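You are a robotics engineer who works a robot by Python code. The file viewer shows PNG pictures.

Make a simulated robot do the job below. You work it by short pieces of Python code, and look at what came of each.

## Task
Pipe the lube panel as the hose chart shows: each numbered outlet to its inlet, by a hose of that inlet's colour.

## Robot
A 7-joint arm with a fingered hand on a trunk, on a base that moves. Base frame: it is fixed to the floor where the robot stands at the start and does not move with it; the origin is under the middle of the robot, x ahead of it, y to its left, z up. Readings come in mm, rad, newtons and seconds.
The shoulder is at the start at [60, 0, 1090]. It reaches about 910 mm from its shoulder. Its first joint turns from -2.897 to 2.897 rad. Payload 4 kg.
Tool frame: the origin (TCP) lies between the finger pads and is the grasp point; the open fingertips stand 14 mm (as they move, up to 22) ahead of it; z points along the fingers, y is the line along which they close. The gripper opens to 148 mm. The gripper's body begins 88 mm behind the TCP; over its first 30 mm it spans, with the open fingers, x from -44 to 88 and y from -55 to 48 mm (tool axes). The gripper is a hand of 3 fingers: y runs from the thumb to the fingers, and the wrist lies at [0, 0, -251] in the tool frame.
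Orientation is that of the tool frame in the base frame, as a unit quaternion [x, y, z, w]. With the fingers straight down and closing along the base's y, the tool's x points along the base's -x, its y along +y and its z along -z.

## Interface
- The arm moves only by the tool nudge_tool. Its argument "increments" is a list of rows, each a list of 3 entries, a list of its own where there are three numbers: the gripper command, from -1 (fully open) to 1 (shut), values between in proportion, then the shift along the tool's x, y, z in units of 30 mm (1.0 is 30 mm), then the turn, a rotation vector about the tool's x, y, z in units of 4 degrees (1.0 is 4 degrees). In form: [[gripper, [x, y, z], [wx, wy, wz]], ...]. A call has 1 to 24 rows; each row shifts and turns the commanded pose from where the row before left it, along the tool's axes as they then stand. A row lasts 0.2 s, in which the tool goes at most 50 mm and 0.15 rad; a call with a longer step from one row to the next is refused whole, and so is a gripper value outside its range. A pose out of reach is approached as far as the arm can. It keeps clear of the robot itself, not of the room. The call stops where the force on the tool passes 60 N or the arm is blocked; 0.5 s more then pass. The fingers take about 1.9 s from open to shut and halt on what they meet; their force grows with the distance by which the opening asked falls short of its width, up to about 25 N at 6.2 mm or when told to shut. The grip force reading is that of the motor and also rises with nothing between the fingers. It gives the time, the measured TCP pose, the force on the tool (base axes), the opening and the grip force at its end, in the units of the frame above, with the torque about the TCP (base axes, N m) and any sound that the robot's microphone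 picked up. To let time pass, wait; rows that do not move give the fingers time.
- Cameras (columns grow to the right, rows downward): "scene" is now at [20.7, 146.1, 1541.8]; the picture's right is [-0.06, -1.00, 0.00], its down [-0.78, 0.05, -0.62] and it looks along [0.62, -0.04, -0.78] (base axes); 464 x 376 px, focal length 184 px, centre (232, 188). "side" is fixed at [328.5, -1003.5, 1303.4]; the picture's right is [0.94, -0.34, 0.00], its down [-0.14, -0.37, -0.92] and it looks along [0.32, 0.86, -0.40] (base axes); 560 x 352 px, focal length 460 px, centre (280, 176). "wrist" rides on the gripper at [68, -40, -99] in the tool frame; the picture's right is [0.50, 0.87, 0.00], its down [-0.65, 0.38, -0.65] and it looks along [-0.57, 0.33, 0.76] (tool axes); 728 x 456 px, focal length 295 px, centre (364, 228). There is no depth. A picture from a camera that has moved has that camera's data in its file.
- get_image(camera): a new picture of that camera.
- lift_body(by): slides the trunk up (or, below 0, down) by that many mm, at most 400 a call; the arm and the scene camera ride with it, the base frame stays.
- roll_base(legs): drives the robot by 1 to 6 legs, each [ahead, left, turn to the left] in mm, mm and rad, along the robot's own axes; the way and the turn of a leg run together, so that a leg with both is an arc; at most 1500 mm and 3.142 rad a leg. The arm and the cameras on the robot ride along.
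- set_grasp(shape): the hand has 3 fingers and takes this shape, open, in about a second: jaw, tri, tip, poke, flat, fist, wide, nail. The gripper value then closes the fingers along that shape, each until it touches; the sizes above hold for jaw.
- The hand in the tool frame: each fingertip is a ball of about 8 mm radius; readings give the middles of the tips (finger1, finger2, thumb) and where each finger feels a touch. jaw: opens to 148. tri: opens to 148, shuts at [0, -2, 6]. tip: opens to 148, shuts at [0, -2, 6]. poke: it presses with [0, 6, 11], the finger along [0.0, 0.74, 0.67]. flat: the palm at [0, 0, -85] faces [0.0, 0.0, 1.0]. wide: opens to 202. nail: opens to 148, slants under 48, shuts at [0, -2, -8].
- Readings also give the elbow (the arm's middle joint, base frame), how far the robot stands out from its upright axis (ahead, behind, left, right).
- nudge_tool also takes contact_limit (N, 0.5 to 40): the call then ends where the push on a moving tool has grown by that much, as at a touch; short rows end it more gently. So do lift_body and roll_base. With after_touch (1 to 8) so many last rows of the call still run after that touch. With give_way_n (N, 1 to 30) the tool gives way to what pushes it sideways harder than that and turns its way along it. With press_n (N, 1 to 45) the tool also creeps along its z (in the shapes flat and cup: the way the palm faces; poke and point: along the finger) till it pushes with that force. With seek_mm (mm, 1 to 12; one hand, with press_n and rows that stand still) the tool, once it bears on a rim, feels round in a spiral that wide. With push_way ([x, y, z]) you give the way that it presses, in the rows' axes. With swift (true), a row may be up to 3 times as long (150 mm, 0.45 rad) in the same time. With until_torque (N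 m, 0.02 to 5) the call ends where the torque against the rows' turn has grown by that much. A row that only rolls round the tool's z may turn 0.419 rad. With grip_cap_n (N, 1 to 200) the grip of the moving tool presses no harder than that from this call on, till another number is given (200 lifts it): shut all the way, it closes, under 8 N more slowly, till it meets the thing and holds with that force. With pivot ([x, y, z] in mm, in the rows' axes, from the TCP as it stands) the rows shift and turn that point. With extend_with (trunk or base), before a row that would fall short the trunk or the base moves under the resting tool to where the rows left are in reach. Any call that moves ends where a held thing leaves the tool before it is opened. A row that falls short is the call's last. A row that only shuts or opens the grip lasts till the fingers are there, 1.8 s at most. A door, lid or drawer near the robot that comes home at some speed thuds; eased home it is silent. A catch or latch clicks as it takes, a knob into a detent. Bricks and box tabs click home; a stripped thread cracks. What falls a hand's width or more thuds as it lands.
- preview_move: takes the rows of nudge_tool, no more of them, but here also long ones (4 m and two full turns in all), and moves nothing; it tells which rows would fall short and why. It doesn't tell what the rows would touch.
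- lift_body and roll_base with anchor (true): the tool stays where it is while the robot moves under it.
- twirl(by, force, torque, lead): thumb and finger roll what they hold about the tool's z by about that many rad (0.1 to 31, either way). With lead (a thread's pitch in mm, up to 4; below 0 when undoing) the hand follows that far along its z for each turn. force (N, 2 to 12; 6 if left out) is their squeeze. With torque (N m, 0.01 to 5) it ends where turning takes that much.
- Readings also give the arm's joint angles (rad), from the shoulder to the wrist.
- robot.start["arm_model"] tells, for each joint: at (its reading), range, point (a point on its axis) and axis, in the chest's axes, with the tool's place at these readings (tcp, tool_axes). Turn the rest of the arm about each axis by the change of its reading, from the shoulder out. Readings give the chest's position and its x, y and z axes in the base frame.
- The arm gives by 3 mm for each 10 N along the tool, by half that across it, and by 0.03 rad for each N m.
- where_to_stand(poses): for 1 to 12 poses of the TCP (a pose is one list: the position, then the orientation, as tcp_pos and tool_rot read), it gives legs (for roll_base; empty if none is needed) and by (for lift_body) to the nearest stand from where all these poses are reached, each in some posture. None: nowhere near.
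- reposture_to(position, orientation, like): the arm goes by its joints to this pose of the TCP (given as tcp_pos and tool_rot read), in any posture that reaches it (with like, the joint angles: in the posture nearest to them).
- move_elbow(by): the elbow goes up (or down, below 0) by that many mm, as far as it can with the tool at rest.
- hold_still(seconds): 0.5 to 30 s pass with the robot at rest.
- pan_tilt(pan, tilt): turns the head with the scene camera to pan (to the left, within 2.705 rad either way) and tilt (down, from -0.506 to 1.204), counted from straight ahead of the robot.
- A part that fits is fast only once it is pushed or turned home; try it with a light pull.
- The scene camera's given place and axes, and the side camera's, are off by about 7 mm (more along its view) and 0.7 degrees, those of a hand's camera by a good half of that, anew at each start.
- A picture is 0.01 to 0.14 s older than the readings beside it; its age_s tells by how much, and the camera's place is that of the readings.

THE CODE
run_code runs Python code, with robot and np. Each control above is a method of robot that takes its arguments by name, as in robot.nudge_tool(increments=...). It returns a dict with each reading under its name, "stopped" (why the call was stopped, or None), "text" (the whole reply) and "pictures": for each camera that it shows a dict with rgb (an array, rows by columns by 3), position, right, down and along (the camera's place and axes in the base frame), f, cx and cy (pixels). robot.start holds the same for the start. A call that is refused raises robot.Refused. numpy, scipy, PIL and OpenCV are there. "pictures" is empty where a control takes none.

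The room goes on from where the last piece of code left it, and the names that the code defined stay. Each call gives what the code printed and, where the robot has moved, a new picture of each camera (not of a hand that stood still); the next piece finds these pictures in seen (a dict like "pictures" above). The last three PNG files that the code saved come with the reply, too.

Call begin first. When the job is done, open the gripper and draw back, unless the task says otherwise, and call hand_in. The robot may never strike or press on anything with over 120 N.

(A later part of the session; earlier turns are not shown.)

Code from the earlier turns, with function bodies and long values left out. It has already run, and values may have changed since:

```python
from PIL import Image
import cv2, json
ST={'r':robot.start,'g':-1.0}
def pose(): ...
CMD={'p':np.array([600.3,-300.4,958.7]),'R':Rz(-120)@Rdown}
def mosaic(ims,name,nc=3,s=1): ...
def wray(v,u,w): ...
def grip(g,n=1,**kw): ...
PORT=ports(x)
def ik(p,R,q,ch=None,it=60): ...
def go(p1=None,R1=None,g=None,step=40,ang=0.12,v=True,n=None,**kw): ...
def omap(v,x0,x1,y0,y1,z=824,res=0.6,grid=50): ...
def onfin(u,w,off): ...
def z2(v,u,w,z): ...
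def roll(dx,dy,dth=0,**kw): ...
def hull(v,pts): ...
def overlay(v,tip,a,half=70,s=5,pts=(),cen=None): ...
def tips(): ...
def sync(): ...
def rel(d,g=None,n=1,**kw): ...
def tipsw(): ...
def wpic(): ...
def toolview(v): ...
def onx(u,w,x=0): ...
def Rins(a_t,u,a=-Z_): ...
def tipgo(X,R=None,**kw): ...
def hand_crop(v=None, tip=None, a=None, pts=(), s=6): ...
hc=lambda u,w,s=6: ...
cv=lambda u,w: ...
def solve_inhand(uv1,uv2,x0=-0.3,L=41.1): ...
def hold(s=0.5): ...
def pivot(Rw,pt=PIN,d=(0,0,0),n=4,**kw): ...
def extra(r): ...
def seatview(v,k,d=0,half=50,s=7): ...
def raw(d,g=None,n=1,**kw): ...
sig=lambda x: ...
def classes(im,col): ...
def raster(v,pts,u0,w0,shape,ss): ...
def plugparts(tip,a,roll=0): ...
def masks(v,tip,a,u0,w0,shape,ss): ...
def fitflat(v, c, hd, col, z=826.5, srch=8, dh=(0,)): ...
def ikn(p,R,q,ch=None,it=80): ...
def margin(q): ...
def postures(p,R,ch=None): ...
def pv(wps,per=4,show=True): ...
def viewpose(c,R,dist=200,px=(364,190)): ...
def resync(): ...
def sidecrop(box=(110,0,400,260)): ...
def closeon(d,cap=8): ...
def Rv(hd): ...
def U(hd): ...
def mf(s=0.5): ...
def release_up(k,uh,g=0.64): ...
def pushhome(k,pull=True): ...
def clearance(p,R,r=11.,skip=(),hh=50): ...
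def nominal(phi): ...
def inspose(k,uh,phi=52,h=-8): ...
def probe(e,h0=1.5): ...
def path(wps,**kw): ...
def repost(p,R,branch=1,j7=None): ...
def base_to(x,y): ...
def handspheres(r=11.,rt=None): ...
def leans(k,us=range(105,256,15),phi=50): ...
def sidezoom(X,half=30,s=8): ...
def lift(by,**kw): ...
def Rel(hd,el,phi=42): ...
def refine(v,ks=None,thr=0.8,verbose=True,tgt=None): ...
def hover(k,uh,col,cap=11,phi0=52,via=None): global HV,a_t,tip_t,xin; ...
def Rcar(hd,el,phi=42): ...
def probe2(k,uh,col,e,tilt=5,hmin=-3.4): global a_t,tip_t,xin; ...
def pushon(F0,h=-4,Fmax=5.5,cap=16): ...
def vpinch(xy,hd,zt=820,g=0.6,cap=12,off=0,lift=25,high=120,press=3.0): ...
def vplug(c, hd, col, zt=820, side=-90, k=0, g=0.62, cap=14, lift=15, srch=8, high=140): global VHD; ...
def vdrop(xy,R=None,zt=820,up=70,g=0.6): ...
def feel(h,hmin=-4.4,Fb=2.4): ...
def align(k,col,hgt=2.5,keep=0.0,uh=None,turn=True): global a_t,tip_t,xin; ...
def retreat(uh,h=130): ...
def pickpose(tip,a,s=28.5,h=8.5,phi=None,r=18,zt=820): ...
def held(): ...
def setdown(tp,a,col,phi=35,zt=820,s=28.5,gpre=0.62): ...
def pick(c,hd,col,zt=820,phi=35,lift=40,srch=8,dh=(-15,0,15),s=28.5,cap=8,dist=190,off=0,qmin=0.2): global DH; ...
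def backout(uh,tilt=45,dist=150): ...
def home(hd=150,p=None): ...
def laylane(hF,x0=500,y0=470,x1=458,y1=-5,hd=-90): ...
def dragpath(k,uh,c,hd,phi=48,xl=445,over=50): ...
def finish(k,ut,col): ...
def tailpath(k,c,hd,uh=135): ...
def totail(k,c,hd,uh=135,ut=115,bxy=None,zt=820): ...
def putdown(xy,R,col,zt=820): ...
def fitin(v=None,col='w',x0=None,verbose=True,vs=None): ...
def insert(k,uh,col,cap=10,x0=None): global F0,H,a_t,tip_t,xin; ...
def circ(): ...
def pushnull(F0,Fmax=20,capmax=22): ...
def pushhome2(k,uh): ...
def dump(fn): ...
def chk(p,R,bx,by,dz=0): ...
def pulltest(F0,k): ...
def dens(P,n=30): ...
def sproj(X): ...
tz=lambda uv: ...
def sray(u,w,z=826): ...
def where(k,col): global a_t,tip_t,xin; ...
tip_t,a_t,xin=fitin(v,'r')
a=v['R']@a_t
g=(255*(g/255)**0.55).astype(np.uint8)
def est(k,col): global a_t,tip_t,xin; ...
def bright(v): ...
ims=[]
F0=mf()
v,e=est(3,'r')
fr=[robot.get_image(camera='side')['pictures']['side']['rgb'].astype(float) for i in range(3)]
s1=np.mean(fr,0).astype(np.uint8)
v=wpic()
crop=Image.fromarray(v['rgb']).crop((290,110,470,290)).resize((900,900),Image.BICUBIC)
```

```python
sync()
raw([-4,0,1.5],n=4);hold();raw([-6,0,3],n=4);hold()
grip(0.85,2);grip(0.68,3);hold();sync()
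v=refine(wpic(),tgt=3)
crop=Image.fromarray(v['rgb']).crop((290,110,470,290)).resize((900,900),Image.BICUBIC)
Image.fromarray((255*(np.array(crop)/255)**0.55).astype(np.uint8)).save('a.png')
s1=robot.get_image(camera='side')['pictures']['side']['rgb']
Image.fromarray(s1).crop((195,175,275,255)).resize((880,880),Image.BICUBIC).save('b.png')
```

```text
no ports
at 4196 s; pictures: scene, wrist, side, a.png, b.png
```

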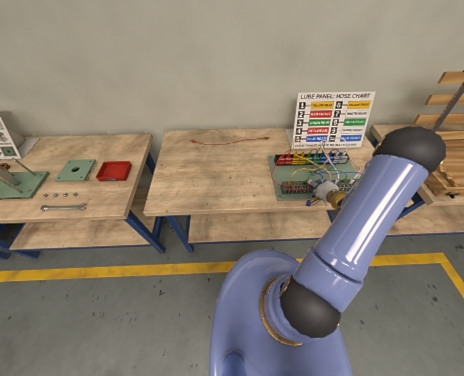

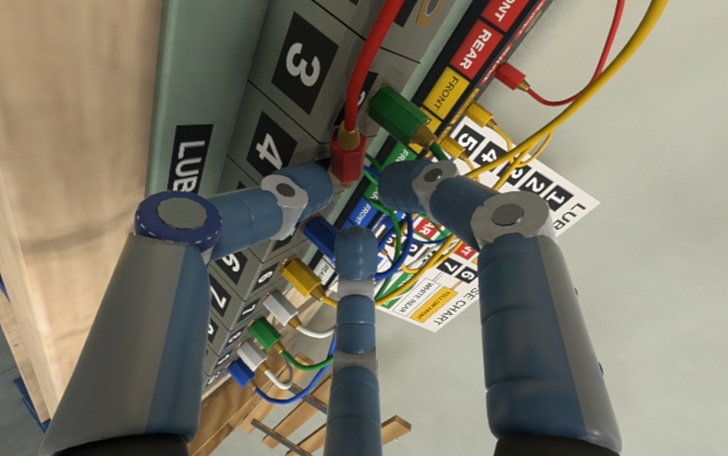

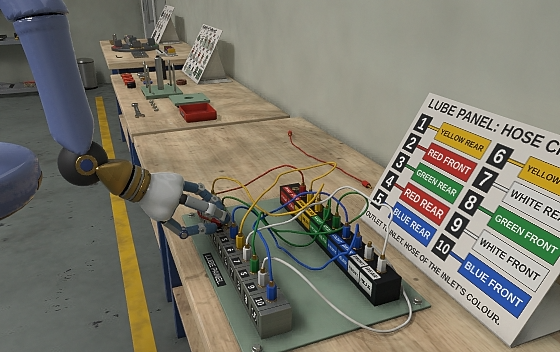

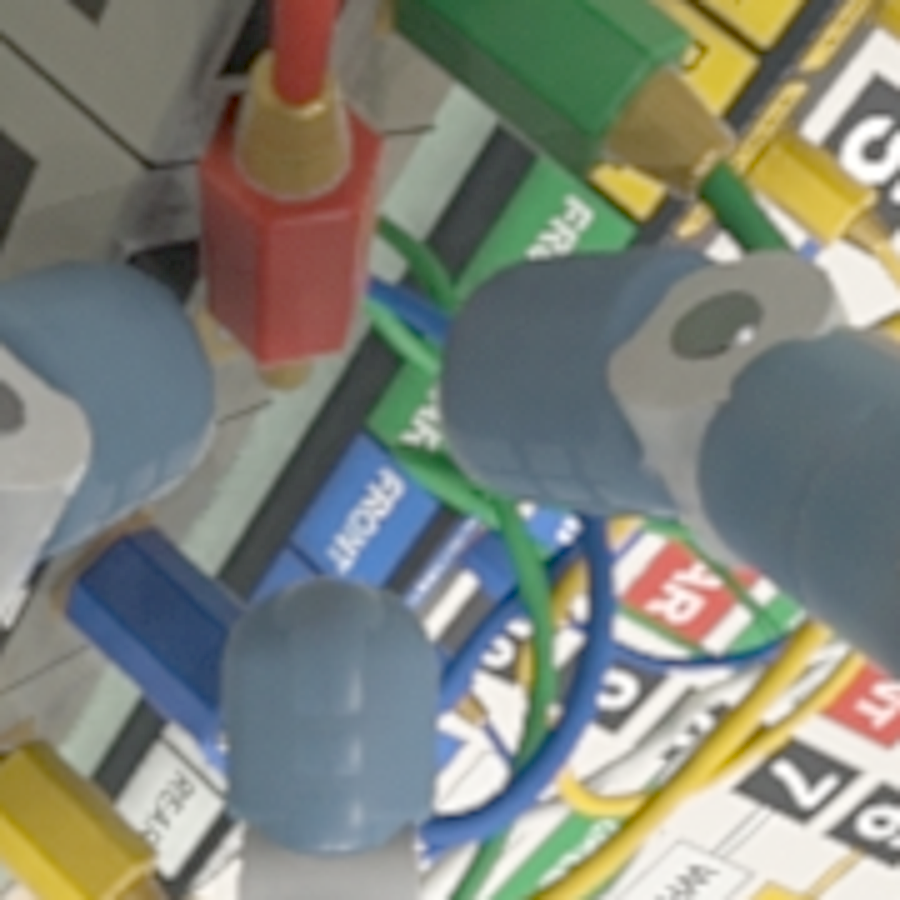

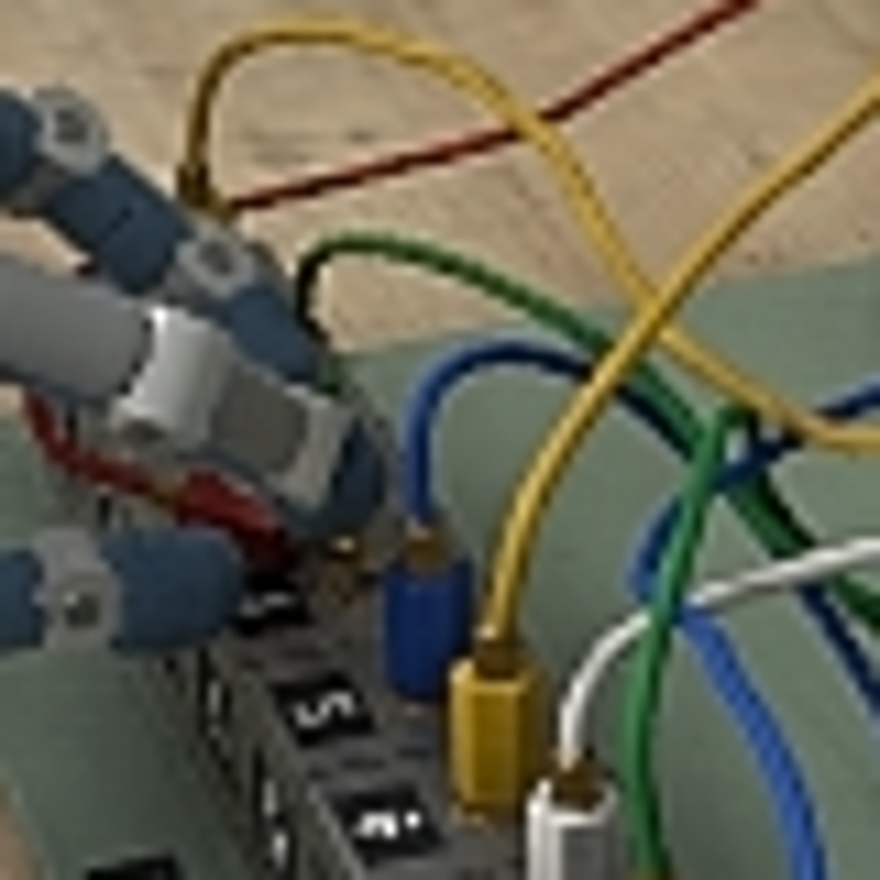

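```python
R=CMD['R'].copy()
r=go(CMD['p']-R[:,2]*25+[0,-3,2],v=False,step=6,contact_limit=2.5)
r=go(CMD['p']-R[:,2]*30+[0,0,25],v=False,step=10,contact_limit=2.5);hold()
v0=wpic()
r=go(CMD['p']+[10,0,70],v=False,step=10,contact_limit=2.5)
path([([480,-170,1030],Rv(175))],g=0);hold();v=refine(wpic())
Image.fromarray(v0['rgb']).save('a.png')
s1=robot.get_image(camera='side')['pictures']['side']['rgb']
Image.fromarray(s1).crop((180,150,330,270)).resize((1050,840),Image.BICUBIC).save('b.png')
```

```text
refine [(1, 0.98)] [ 0.1  -0.57  0.18] res 0.03
at 4206 s; pictures: scene, wrist, side, a.png, b.png
```

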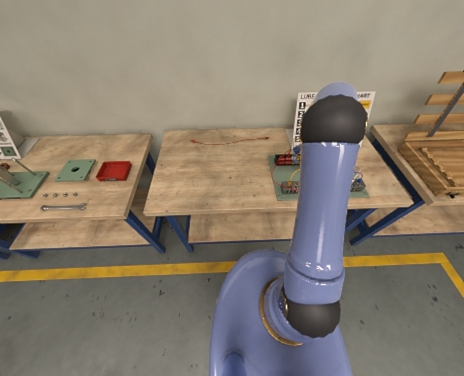

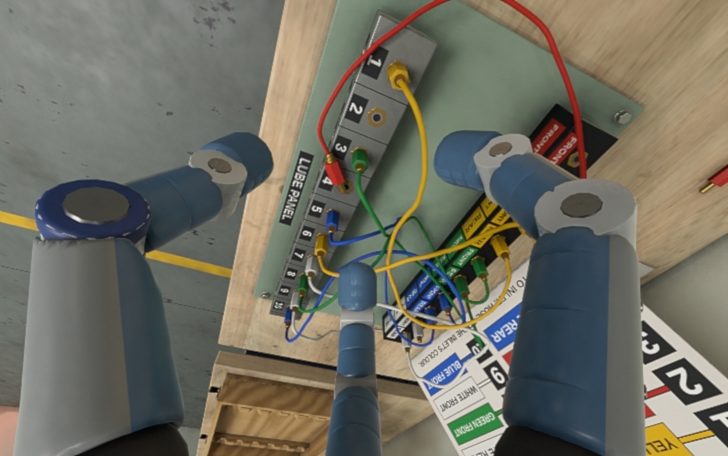

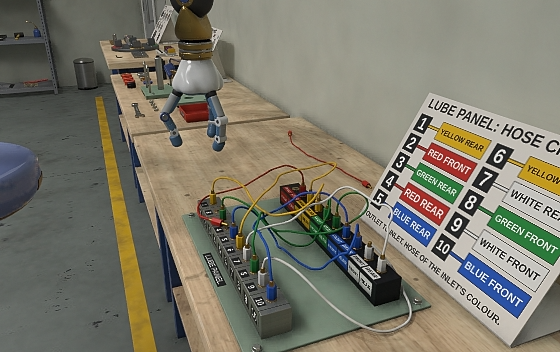

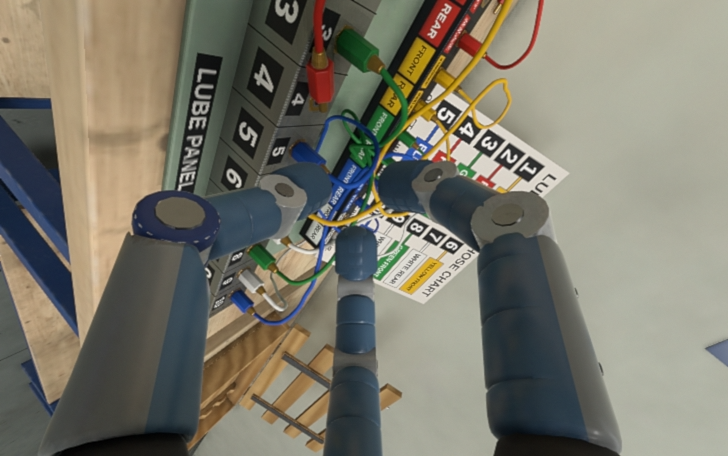

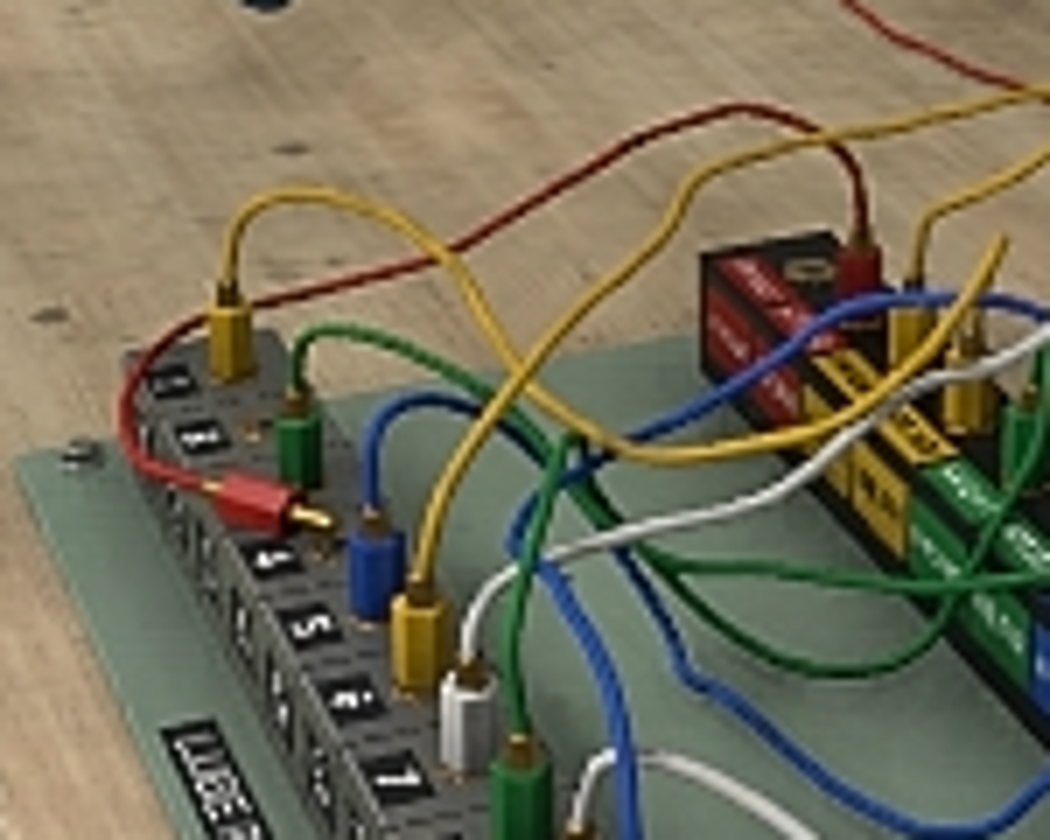

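```python
dump(vplug)
o,d=wray(v,334,173);X=o+d*(876-o[2])/d[2];print(X)
tp,a,q=fitflat(v,X[:2],-40,'r',z=876,srch=8,dh=(-15,0,15))
ims=[cv2.resize(overlay(v,tp,a,half=40,s=5),(400,400))]
v0r=refine(v0,tgt=3)
ims.append(cv2.resize(overlay(v0r,tp,a,half=60,s=4),(400,400)));mosaic(ims,'a.png',2,1)
```

```text
('c', 'hd', 'col', 'zt', 'side', 'k', 'g', 'cap', 'lift', 'srch', 'high') (820, -90, 0, 0.62, 14, 15, 8, 140)

 Rv hd, side + 120 k * + <CALL> R np array|self c 0 <BINARY_SU> c 1 <BINARY_SU> 0.0 <BUILD_LIS> <CALL> U hd, side + <CALL> 3 * - p 
 print 'clear' clearance p 0 0 zt 14 + <BUILD_LIS> + R 22 <CALL> <CALL> 
 high <TO_BOOL> to L1 path p 0 0 zt, high + <BUILD_LIS> + R <BUILD_TUP> <BUILD_LIS> 0.3 ('g',) <CALL_KW> 
 path p 0 0 zt 40 + <BUILD_LIS> + R <BUILD_TUP> <BUILD_LIS> 20 g ('step', 'g') <CALL_KW> resync <CALL> wpic <CALL> v0 
 fitflat v0, c hd, col zt 6.5 + srch (-15, 0, 15) ('z', 'srch', 'dh') <CALL_KW> <UNPACK_SE> tp, a q cv2 resize|self overlay v0, tp a 60 3 ('half', 's') <CALL_KW> (500, 500) <CALL> im0 
 q -0.25 bool(<) to L2 save im0 'a.png' None 1 <CALL> RuntimeError 'poor fit' <CALL> <RAISE_VAR> 
 np degrees|self np arctan2|self a 1 <BINARY_SU> a 0 <BINARY_SU> <CALL> <CALL> h2 hd h2 hd - 180 + 360 % + 180 - hd Rv hd, side + 120 k * + <CALL> R, tp 24.15 a * - <BUILD_LIS> (1, 1, 0) <LIST_EXTE> * U hd, side + <CALL> 3 * - p 
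 path p 0 0 zt 22 + <BUILD_LIS> + R <BUILD_TUP> <BUILD_LIS> 10 ('step',) <CALL_KW> mf <CALL> F0 
 upd robot nudge_tool|self mkrows CMD 'p' <BINARY_SU> R, p 0 0 zt 10 + <BUILD_LIS> + R, g 1.5 <CALL> 3 ('increments', 'contact_limit' <CALL_KW> <CALL> r hold <CALL> sync <CALL> 
 range 4 <CALL> <GET_ITER> to L5 i 
 mf <CALL> F0 - F 
 F 2 <BINARY_SU> 1.2 bool(>) to L4 to L6 
 raw <BUILD_LIS> (0, 0, -0.7) <LIST_EXTE> <CALL> to L3 
 <L5:> 
 print 'down' tipsw <CALL> None None <BUILD_SLI> 2 <BUILD_TUP> <BINARY_SU> F <CALL> 
 tipsw <CALL> None None <BUILD_SLI> 2 <BUILD_TUP> <BINARY_SU> min|self <CALL> zt 12 + bool(>) to L7 save im0 'a.png' None 1 <CALL> RuntimeError 'not down' <CALL> <RAISE_VAR> 
 grip 1 9 cap ('grip_cap_n',) <CALL_KW> tips <CALL> raw 0 0 lift <BUILD_LIS> 3 ('n',) <CALL_KW> hold <CALL> tips <CALL> wpic <CALL> v1 
 hd, side 120 k * + <BUILD_TUP> VHD 
 im0 np array|self Image fromarray|self v1 'rgb' <BINARY_SU> <CALL> crop|self (260, 110, 460, 310) <CALL> resize|self (500, 500) Image BICUBIC <CALL> <CALL> <BUILD_LIS> <RETURN_VA>
[ 485.25 -240.8   876.  ]
fit r centre [ 485.31 -238.23] hd -48.6 q 0.68
no ports
at 4206 s; pictures: a.png
```

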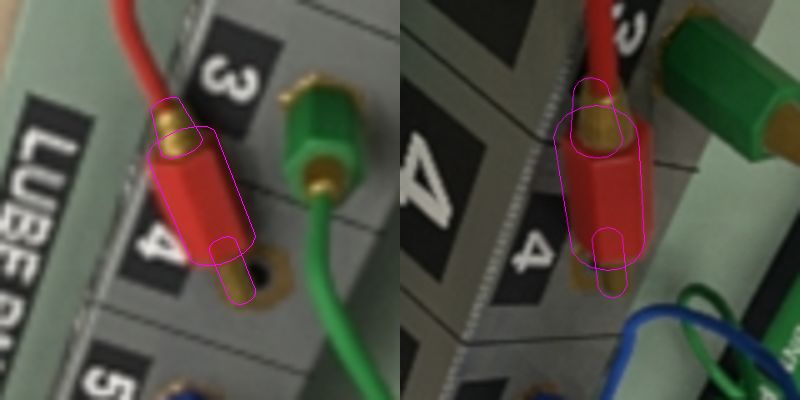

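```python
c=np.array([485.3,-238.2]);hd=-48.6
for k_ in (0,1,-1):
    res=[]
    for P_,h_ in (([485,-238,885],-48.6),([470,-50,915],-180),([580,130,855],-285)):
        ps=[q for q in postures(np.array(P_,float),Rv(h_-90+120*k_)) if q[5]>0];res.append([(round(q[6],2),round(margin(q),2)) for q in ps])
    print(k_,res)
print(ST['r']['joint angles'])
```

```text
0 [[(np.float64(-1.03), np.float64(1.1)), (np.float64(-1.25), np.float64(1.1))], [(np.float64(1.91), np.float64(0.81)), (np.float64(1.56), np.float64(0.81)), (np.float64(1.32), np.float64(0.81))], [(np.float64(-2.39), np.float64(0.61))]]
1 [[(np.float64(2.49), np.float64(0.51)), (np.float64(-2.63), np.float64(0.37))], [(np.float64(-0.16), np.float64(0.81)), (np.float64(-0.53), np.float64(0.81)), (np.float64(-0.78), np.float64(0.81))], [(np.float64(1.59), np.float64(0.94)), (np.float64(1.43), np.float64(0.93)), (np.float64(1.8), np.float64(0.9))]]
-1 [[(np.float64(1.08), np.float64(1.1)), (np.float64(0.85), np.float64(1.1))], [(np.float64(-2.32), np.float64(0.69)), (np.float64(2.78), np.float64(0.22))], [(np.float64(-0.5), np.float64(0.94)), (np.float64(-0.66), np.float64(0.93)), (np.float64(-0.3), np.float64(0.9))]]
[-0.052, 0.627, -0.515, 1.52, 0.33, 1.086, -0.45]
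at 4206 s; pictures: none, as the robot has not moved
```

```python
ims=vplug(c,hd,'r',zt=870,side=-90,k=0,g=0.66,cap=12,lift=12,srch=4,high=120);mosaic(ims,'a.png',2,1)
s1=robot.get_image(camera='side')['pictures']['side']['rgb']
Image.fromarray(s1).crop((180,150,330,270)).resize((900,720),Image.BICUBIC).save('b.png')
```

```text
clear [('f30', 'ob', 0.7), ('f150', 'ob', 0.7), ('f270', 'ob', 0.7)]
fit r centre [ 486.11 -237.82] hd -50.0 q 0.78
down [879.39 879.36 879.46] [-0.14  0.33  3.26]
w 14.5 ff 12.4 tips [[7.9, 6.9, 4.0], [-9.8, 8.7, 5.0], [-0.2, -15.3, 5.8]] touch [[7.0, 2.8, 3.2], [-7.3, 5.1, 4.9], [-0.4, -12.3, 6.9]] F [-0.52, -0.21, 3.26]
w 14.5 ff 8.2 tips [[7.9, 6.9, 4.0], [-9.8, 8.7, 5.0], [-0.2, -15.3, 5.8]] touch [[7.2, 1.5, 3.8], [-6.8, 4.8, 5.3], [1.3, -9.6, 5.0]] F [-0.07, 0.19, 0.25]
at 4218 s; pictures: scene, wrist, side, a.png, b.png
```

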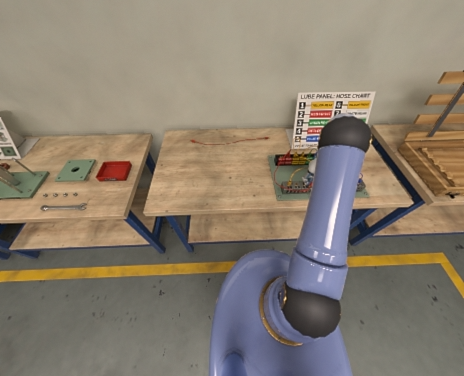

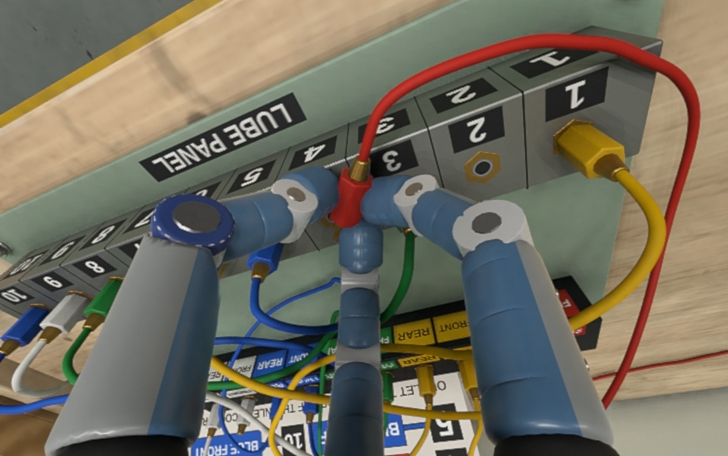

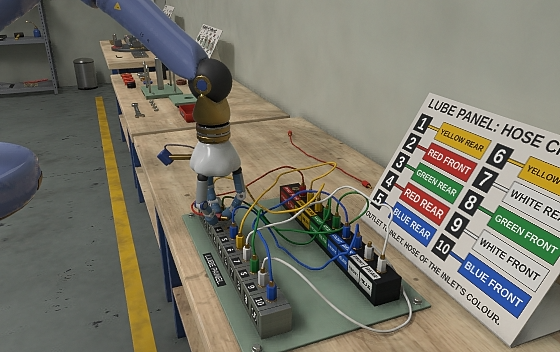

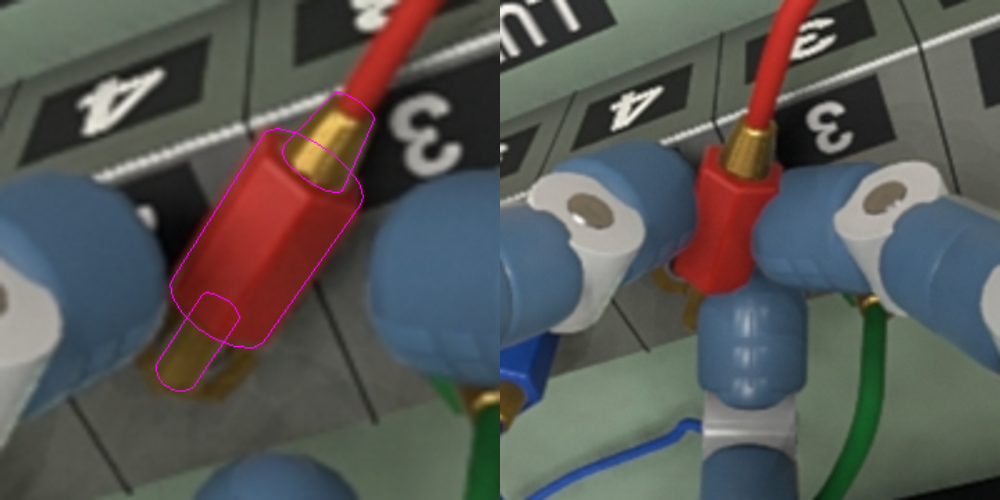

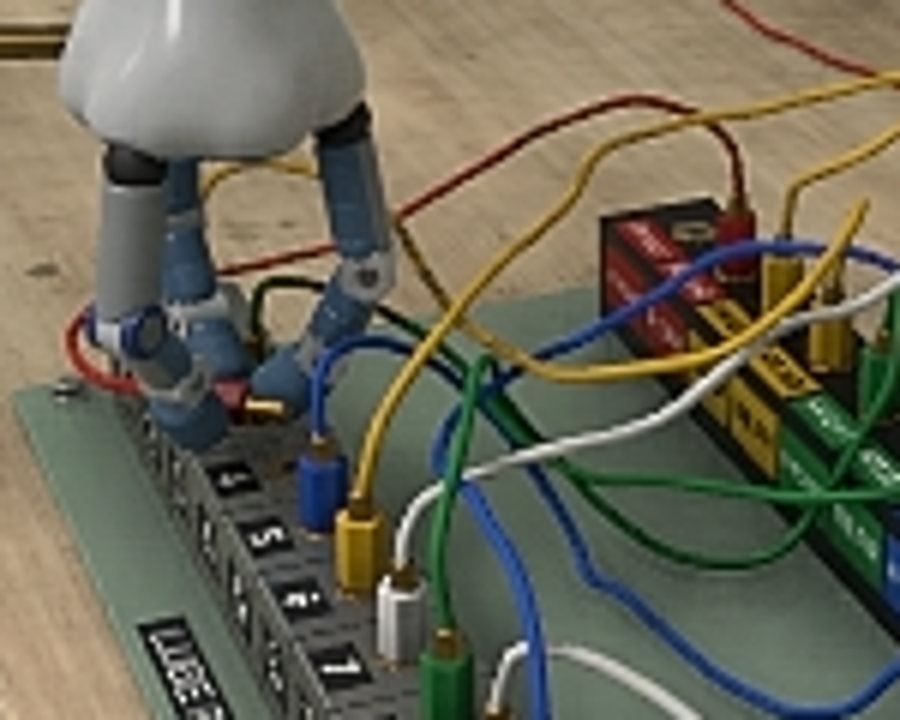

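```python
r=go(CMD['p']+[-8,0,50],v=False,step=10,contact_limit=3);print(r['stopped'])
wps=[([468,-130,962],Rv(165)),([490,-15,925],Rv(105))]
r=pv(wps,per=6);path(wps,step=12,ang=0.08);hold();tips()
roll(60,230,anchor=True);hold();sync()
wps=[([545,65,885],Rv(50)),([590,125,858],Rv(2))]
r=pv(wps,per=6)
```

```text
None
PV: every row is in reach
fingertips at the last pose, as now bent (base frame): [[499.0, -20.0, 920.0], [482.0, -26.0, 918.0], [485.0, 0.0, 917.0]]
w 14.5 ff 8.2 tips [[7.9, 6.9, 4.0], [-9.8, 8.7, 5.0], [-0.2, -15.3, 5.8]] touch [[7.6, 1.7, 4.7], [-6.5, 4.2, 5.3], [0.9, -9.9, 5.3]] F [-0.39, -0.15, -0.27]
rolled [-6.2, 213.1, -0.001] [-6.1, 211.1, 1146.6] None ['touch: [[6.9, 1.0, 3.4], [-6.7, 3.7, 4.5], [1.0, -10.3, 5.3]]']
PV: every row is in reach
fingertips at the last pose, as now bent (base frame): [[584.0, 117.0, 854.0], [583.0, 134.0, 852.0], [607.0, 126.0, 851.0]]
at 4234 s; pictures: scene, wrist, side
```

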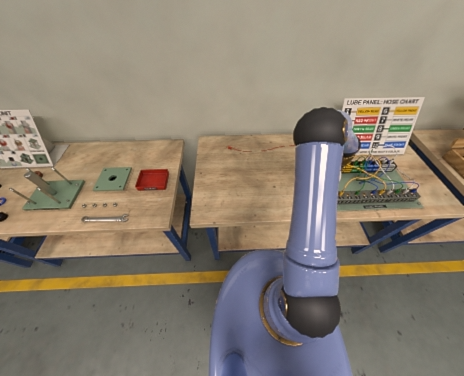

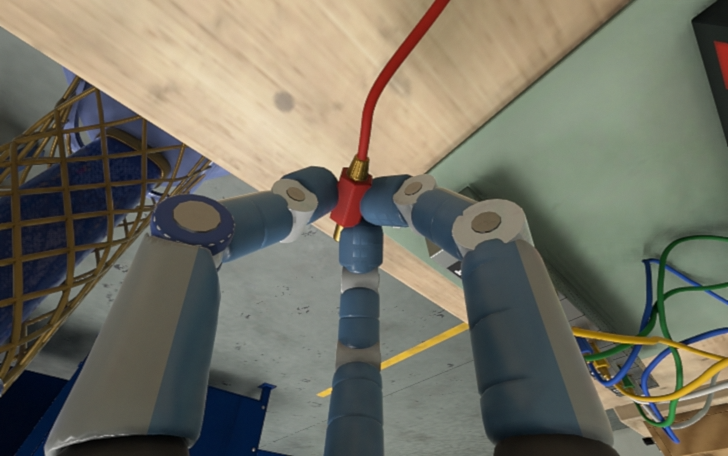

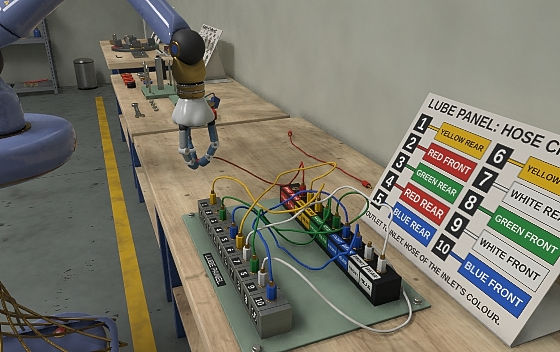

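```python
path([([545,65,885],Rv(50)),([595,140,856],Rv(2))],step=12,ang=0.08);print(mf(1));tips()
vdrop([595,138],up=130)
path([([590,210,1020],Rv(80)),([590,220,1020],Rv(150))],g=0);hold();v=wpic()
Image.fromarray(np.array(omap(v,420,870,-200,280,z=826,res=0.5))).save('a.png')
```

```text
[-0.02 -0.15 -0.14]
w 14.6 ff 8.2 tips [[8.5, 6.2, 4.5], [-9.4, 7.6, 4.8], [0.3, -15.9, 6.1]] touch [[7.4, 1.9, 3.9], [-6.9, 3.6, 4.7], [1.0, -10.1, 4.5]] F [-0.02, -0.15, -0.14]
drop at [597.2 139.9 835.2]
at 4254 s; pictures: scene, wrist, side, a.png
```

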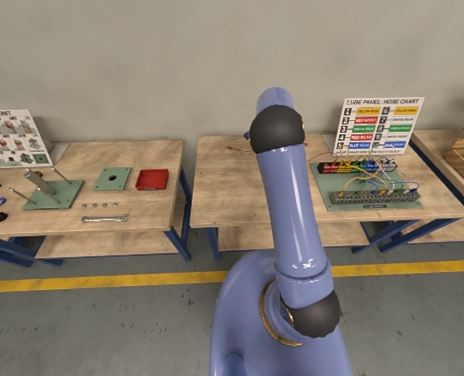

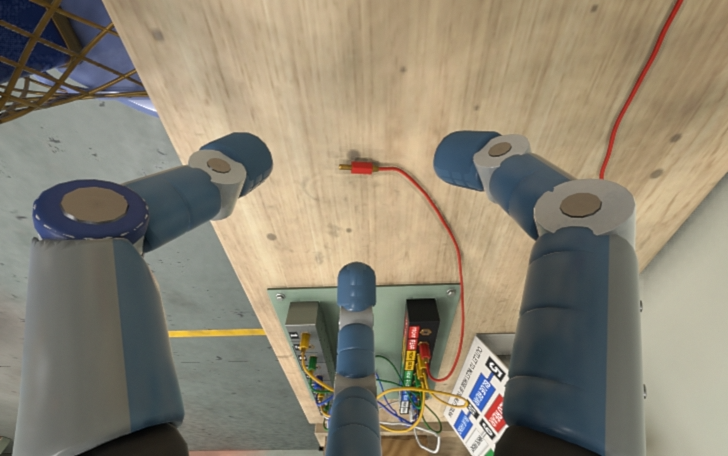

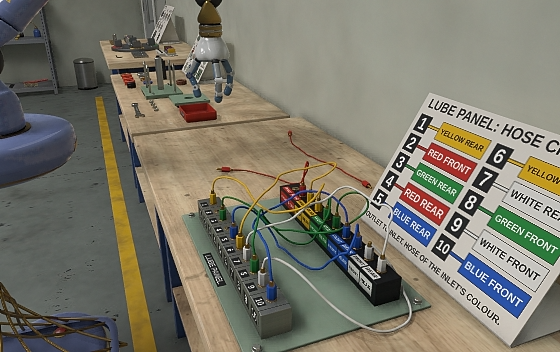

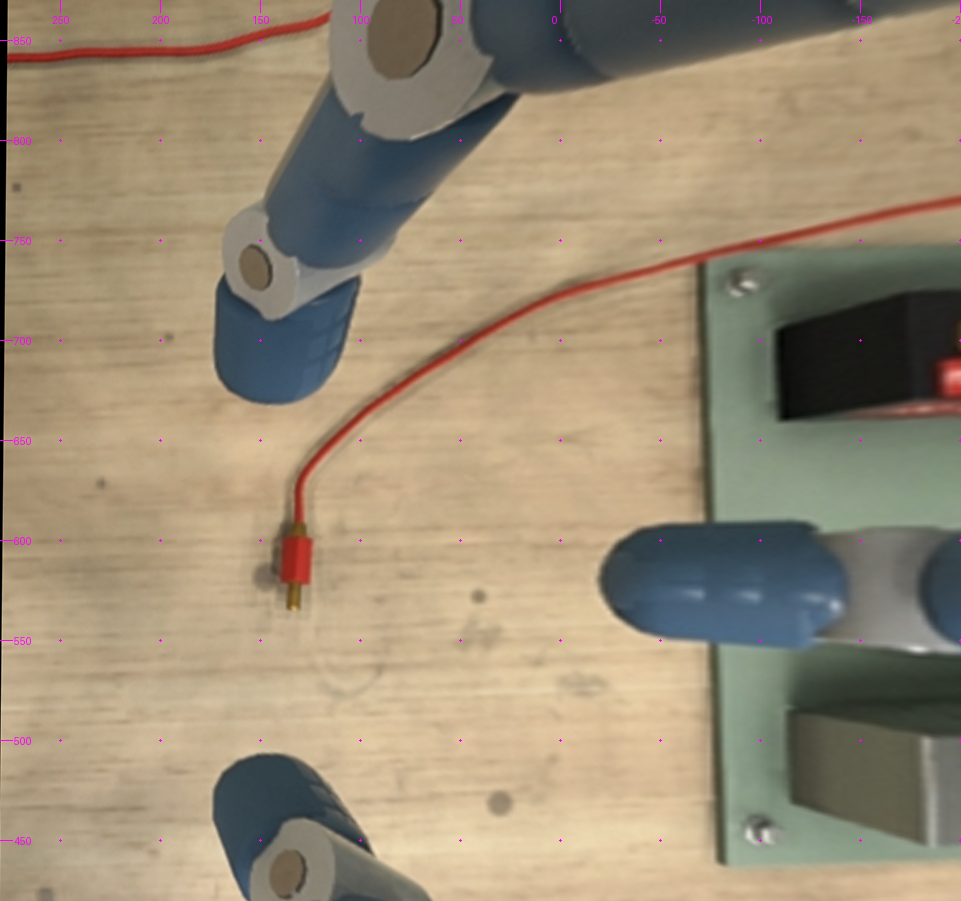

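```python
ims=vplug(np.array([590,132.]),177,'r',side=-90,k=1,cap=12,lift=10,high=110);mosaic(ims,'a.png',2,0.8)
print(VHD)
h0=VHD[0];t0=VHD[0]+VHD[1]
wps=[([600,140,846],Rv(t0-60)),([615,135,846],Rv(t0-110)),([630,120,846],Rv(t0-150))]
r=pv(wps,per=6);path(wps,step=10,ang=0.08);print(mf(2));tips()
```

```text
clear [('f30', 6, 99.0), ('f30', 8, 99.0), ('f30', 18, 99.0)]
fit r centre [591.63 134.89] hd 172.7 q 0.51
down [830.04 829.15 831.12] [-0.2   0.45  2.49]
w 19.0 ff 11.8 tips [[15.1, 8.1, 6.0], [-9.0, 4.2, 3.6], [-0.6, -13.1, 3.8]] touch [[10.9, 5.7, 6.2], [-5.0, 5.4, 5.9], [1.5, -9.1, 2.9]] F [-0.15, 0.01, 2.72]
w 19.5 ff 8.5 tips [[14.2, 6.2, 4.5], [-10.9, 6.1, 4.2], [-0.1, -13.9, 3.9]] touch [[8.8, 4.0, 5.4], [-5.7, 7.0, 9.3], [2.1, -10.3, 4.8]] F [-0.07, -0.14, -0.07]
(np.float64(172.68161212509045), 30)
PV: every row is in reach
fingertips at the last pose, as now bent (base frame): [[637.0, 106.0, 841.0], [617.0, 121.0, 841.0], [638.0, 130.0, 841.0]]
[ 0.17 -0.05  0.02]
w 18.1 ff 12.0 tips [[12.7, 7.3, 3.6], [-10.9, 6.1, 4.2], [0.0, -13.5, 3.6]] touch [[7.7, 4.7, 6.3], [-5.6, 7.3, 9.6], [1.5, -9.9, 3.7]] F [0.17, -0.05, 0.02]
at 4278 s; pictures: scene, wrist, side, a.png
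```

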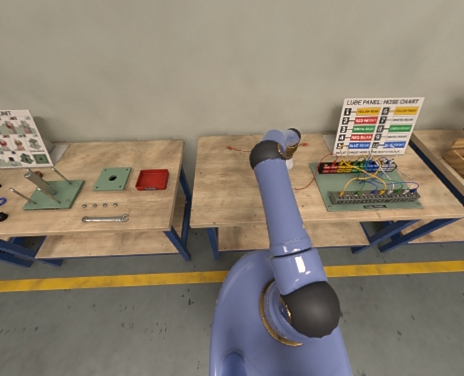

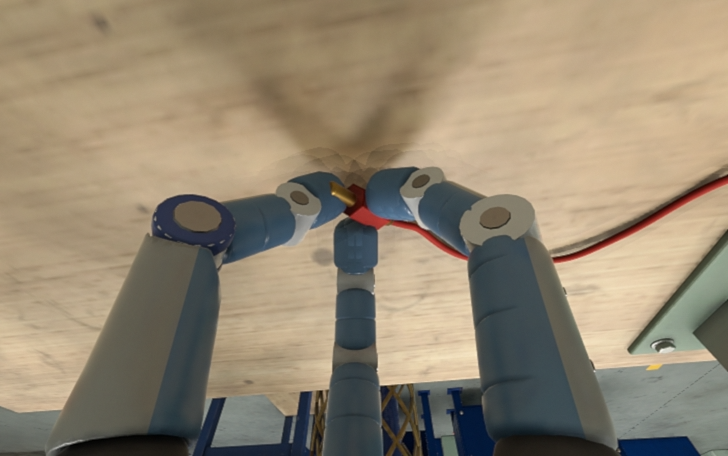

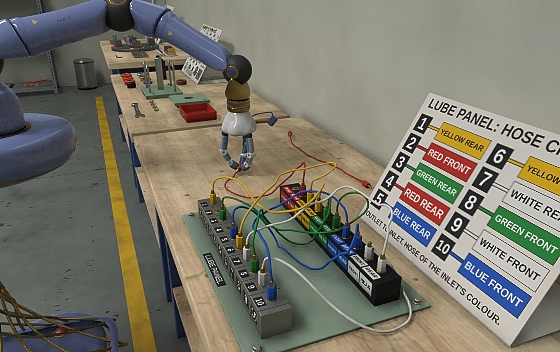

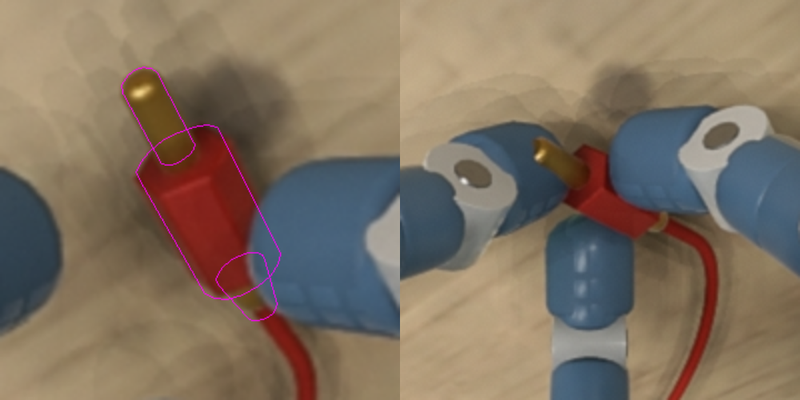

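```python
path([([612,135,846],CMD['R'])],step=10)
vdrop([612,135],up=130,g=0.5)
path([([600,220,1020],Rv(150))],g=0);hold();v=wpic()
Image.fromarray(np.array(omap(v,420,870,-200,280,z=826,res=0.5))).save('a.png')
```

```text
drop at [611.  134.2 837.7]
at 4291 s; pictures: scene, wrist, side, a.png
```

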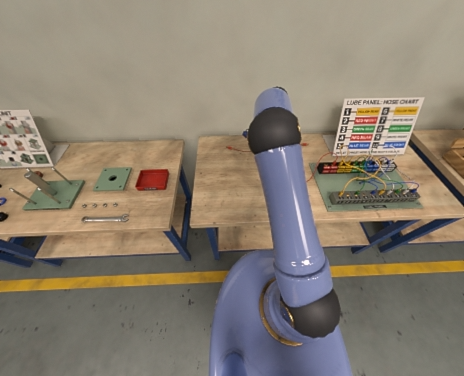

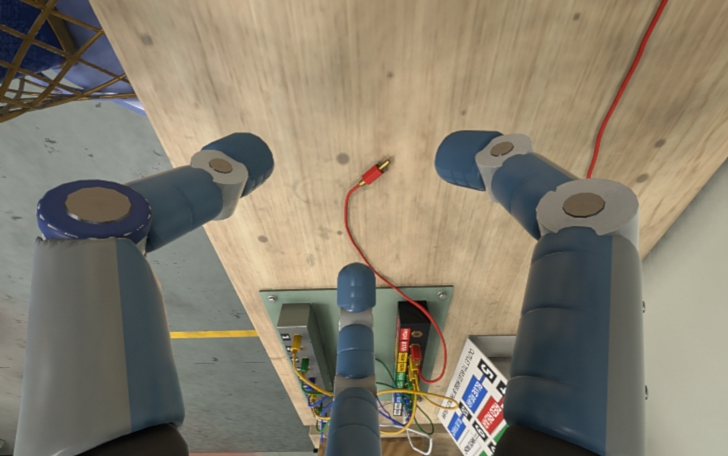

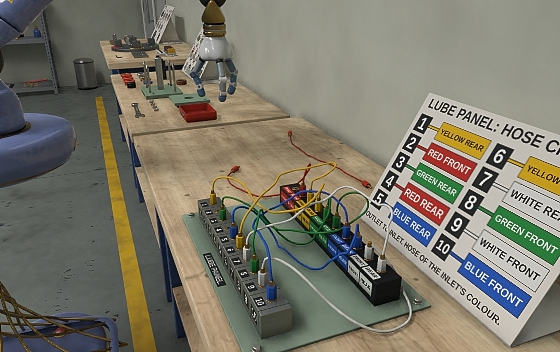

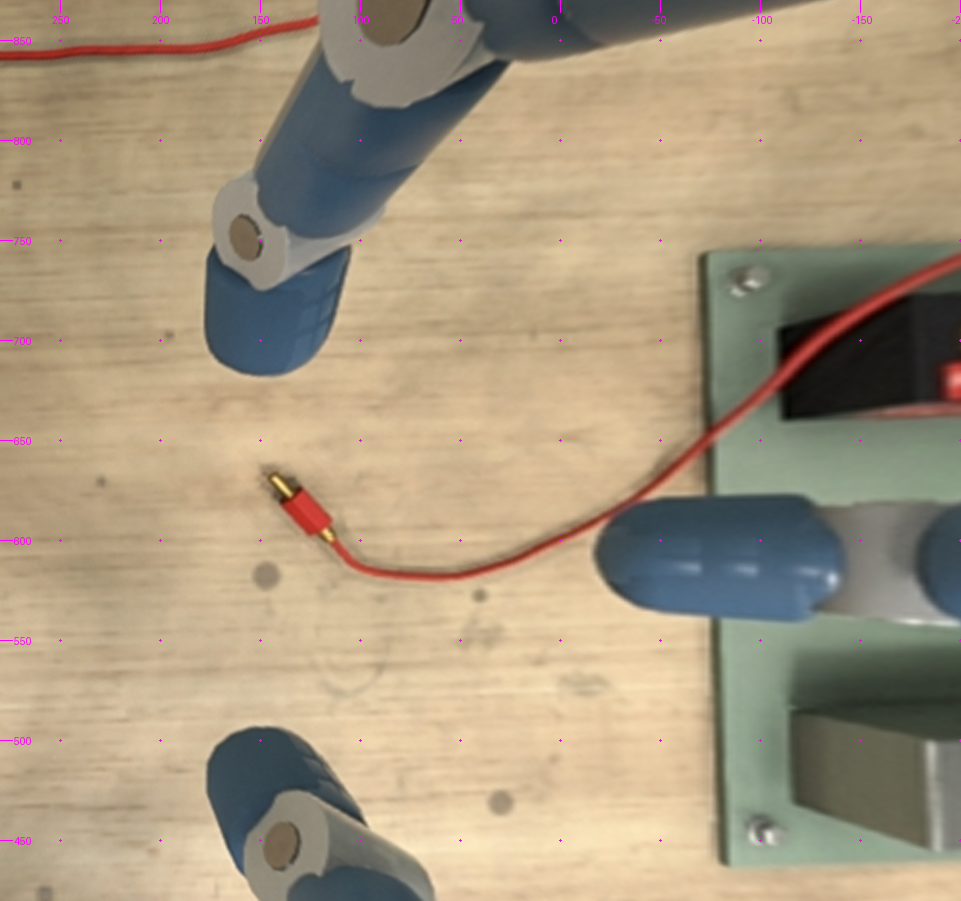

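```python
tp,a,q=fitflat(v,[615,126],45,'r',srch=8,dh=(-10,0,10));c=(tp-24.15*a)[:2];hd=np.degrees(np.arctan2(a[1],a[0]))
base_to(-70,-20);sync()
DH=6;p,R=pickpose(tp,a,phi=35);vp=viewpose([c[0],c[1],826.5],R,190);DH=0
print(p,vp,p-251*R[:,2],vp-251*R[:,2])
r=pv([([590,90,1030],Rv(100)),(vp+[0,0,50],R),(vp,R),(p,R)],per=5)
if 'every row' in r['text']:
    path([([590,90,1030],Rv(100))]);pick(c,hd,'r',off=6)
```

```text
fit r centre [614.82 127.96] hd 43.1 q 0.40
rolled [-75.5, -18.2, -0.007] [-71.5, -19.7, 1145.8] None []
[611.81 125.18 839.31] [604.34  82.27 876.64] [477.07 -30.13 983.28] [ 469.61  -73.04 1020.61]
PV: every row is in reach
fingertips at the last pose, as now bent (base frame): [[636.0, 94.0, 819.0], [577.0, 145.0, 819.0], [632.0, 149.0, 874.0]]
fit r centre [615.46 131.43] hd 43.4 q 0.69
finger z [827.8  828.31] dz -0.4 [[21.5, 17.7, 11.3], [-21.9, 18.4, 11.5], None]
fit r centre [614.51 129.12] hd 43.4 q 0.65
correction [-0.1  -3.07  0.  ] dh -0.2
w 16.1 ff 8.0 tips [[12.4, 2.7, 4.0], [-11.8, 1.9, 3.8], [0.1, -9.7, 2.6]] touch [[7.9, 5.2, 5.6], [-6.2, 5.8, 4.7], [0.2, -3.7, 7.1]] F [-0.27, -1.33, 2.37]
   z [830.18 830.98 841.16]
w 15.4 ff 7.8 tips [[11.1, 2.1, 2.4], [-11.2, 1.6, 3.1], [-0.3, -8.7, 2.0]] touch [[6.3, 5.6, 7.9], [-6.1, 3.9, 7.9], None] F [0.0, -0.6, -0.4]
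at 4330 s; pictures: scene, wrist, side, a.png
```

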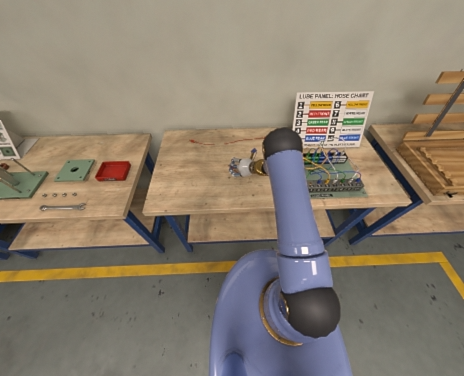

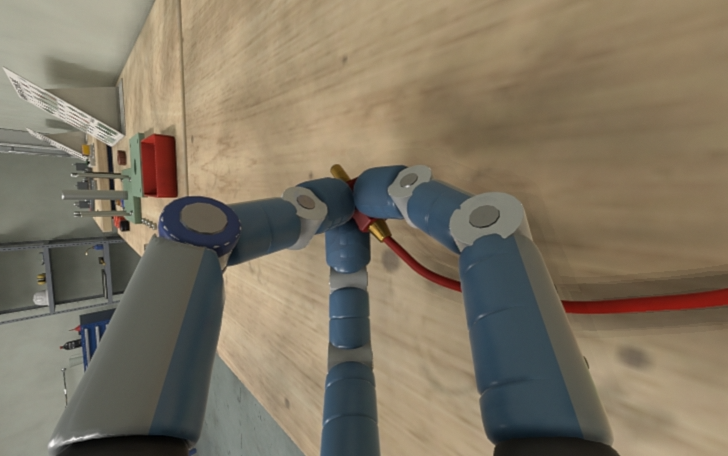

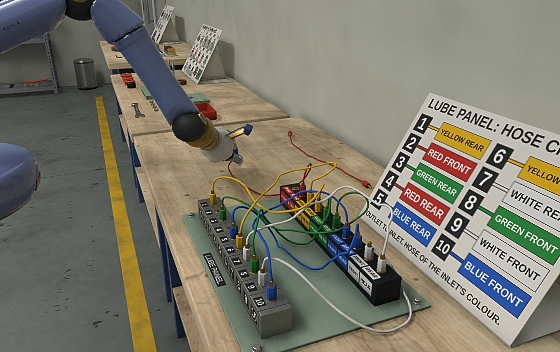

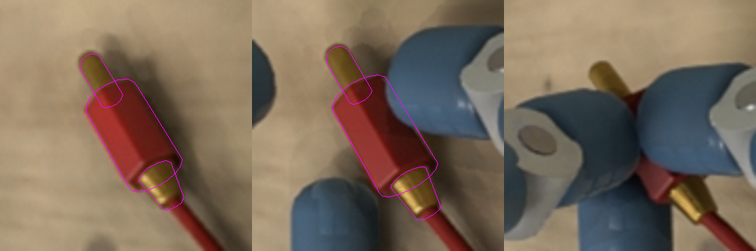

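```python
grip(1,2,grip_cap_n=11)
v=wpic();tip_t,a_t,xin=fitin(v,'r');ims=[hand_crop(v,tip_t,a_t,s=3)]
wps=[([610,70,930],Rel(70,-15)),([595,-20,1020],Rel(110,-30)),([570,-150,1085],Rel(150,-42)),([545,-268,1065],Rel(178,-50))]
r=pv(wps,per=6)
if 'every row' in r['text']:
    path(wps,step=12,ang=0.06);hold();tips()
    v=wpic();tip_t,a_t,xin=fitin(v,'r');ims.append(hand_crop(v,tip_t,a_t,s=3))
mosaic(ims,'a.png',2,1)
s1=robot.get_image(camera='side')['pictures']['side']['rgb']
Image.fromarray(s1).crop((160,100,360,270)).resize((1000,850),Image.BICUBIC).save('b.png')
```

```text
inhand [-0.8  5.1  9.6] phi 42.3 yaw 2.4 score 66
PV: every row is in reach
fingertips at the last pose, as now bent (base frame): [[547.0, -257.0, 1062.0], [546.0, -279.0, 1062.0], [536.0, -268.0, 1064.0]]
w 15.9 ff 10.6 tips [[10.1, 2.5, 2.8], [-10.0, 1.2, 3.5], [-0.6, -6.4, 0.7]] touch [[5.7, 3.4, 7.4], [-5.6, 2.4, 7.9], None] F [0.13, 0.25, -0.06]
inhand [-0.7  4.6 10.1] phi 54.0 yaw 1.1 score 59
at 4344 s; pictures: scene, wrist, side, a.png, b.png
```

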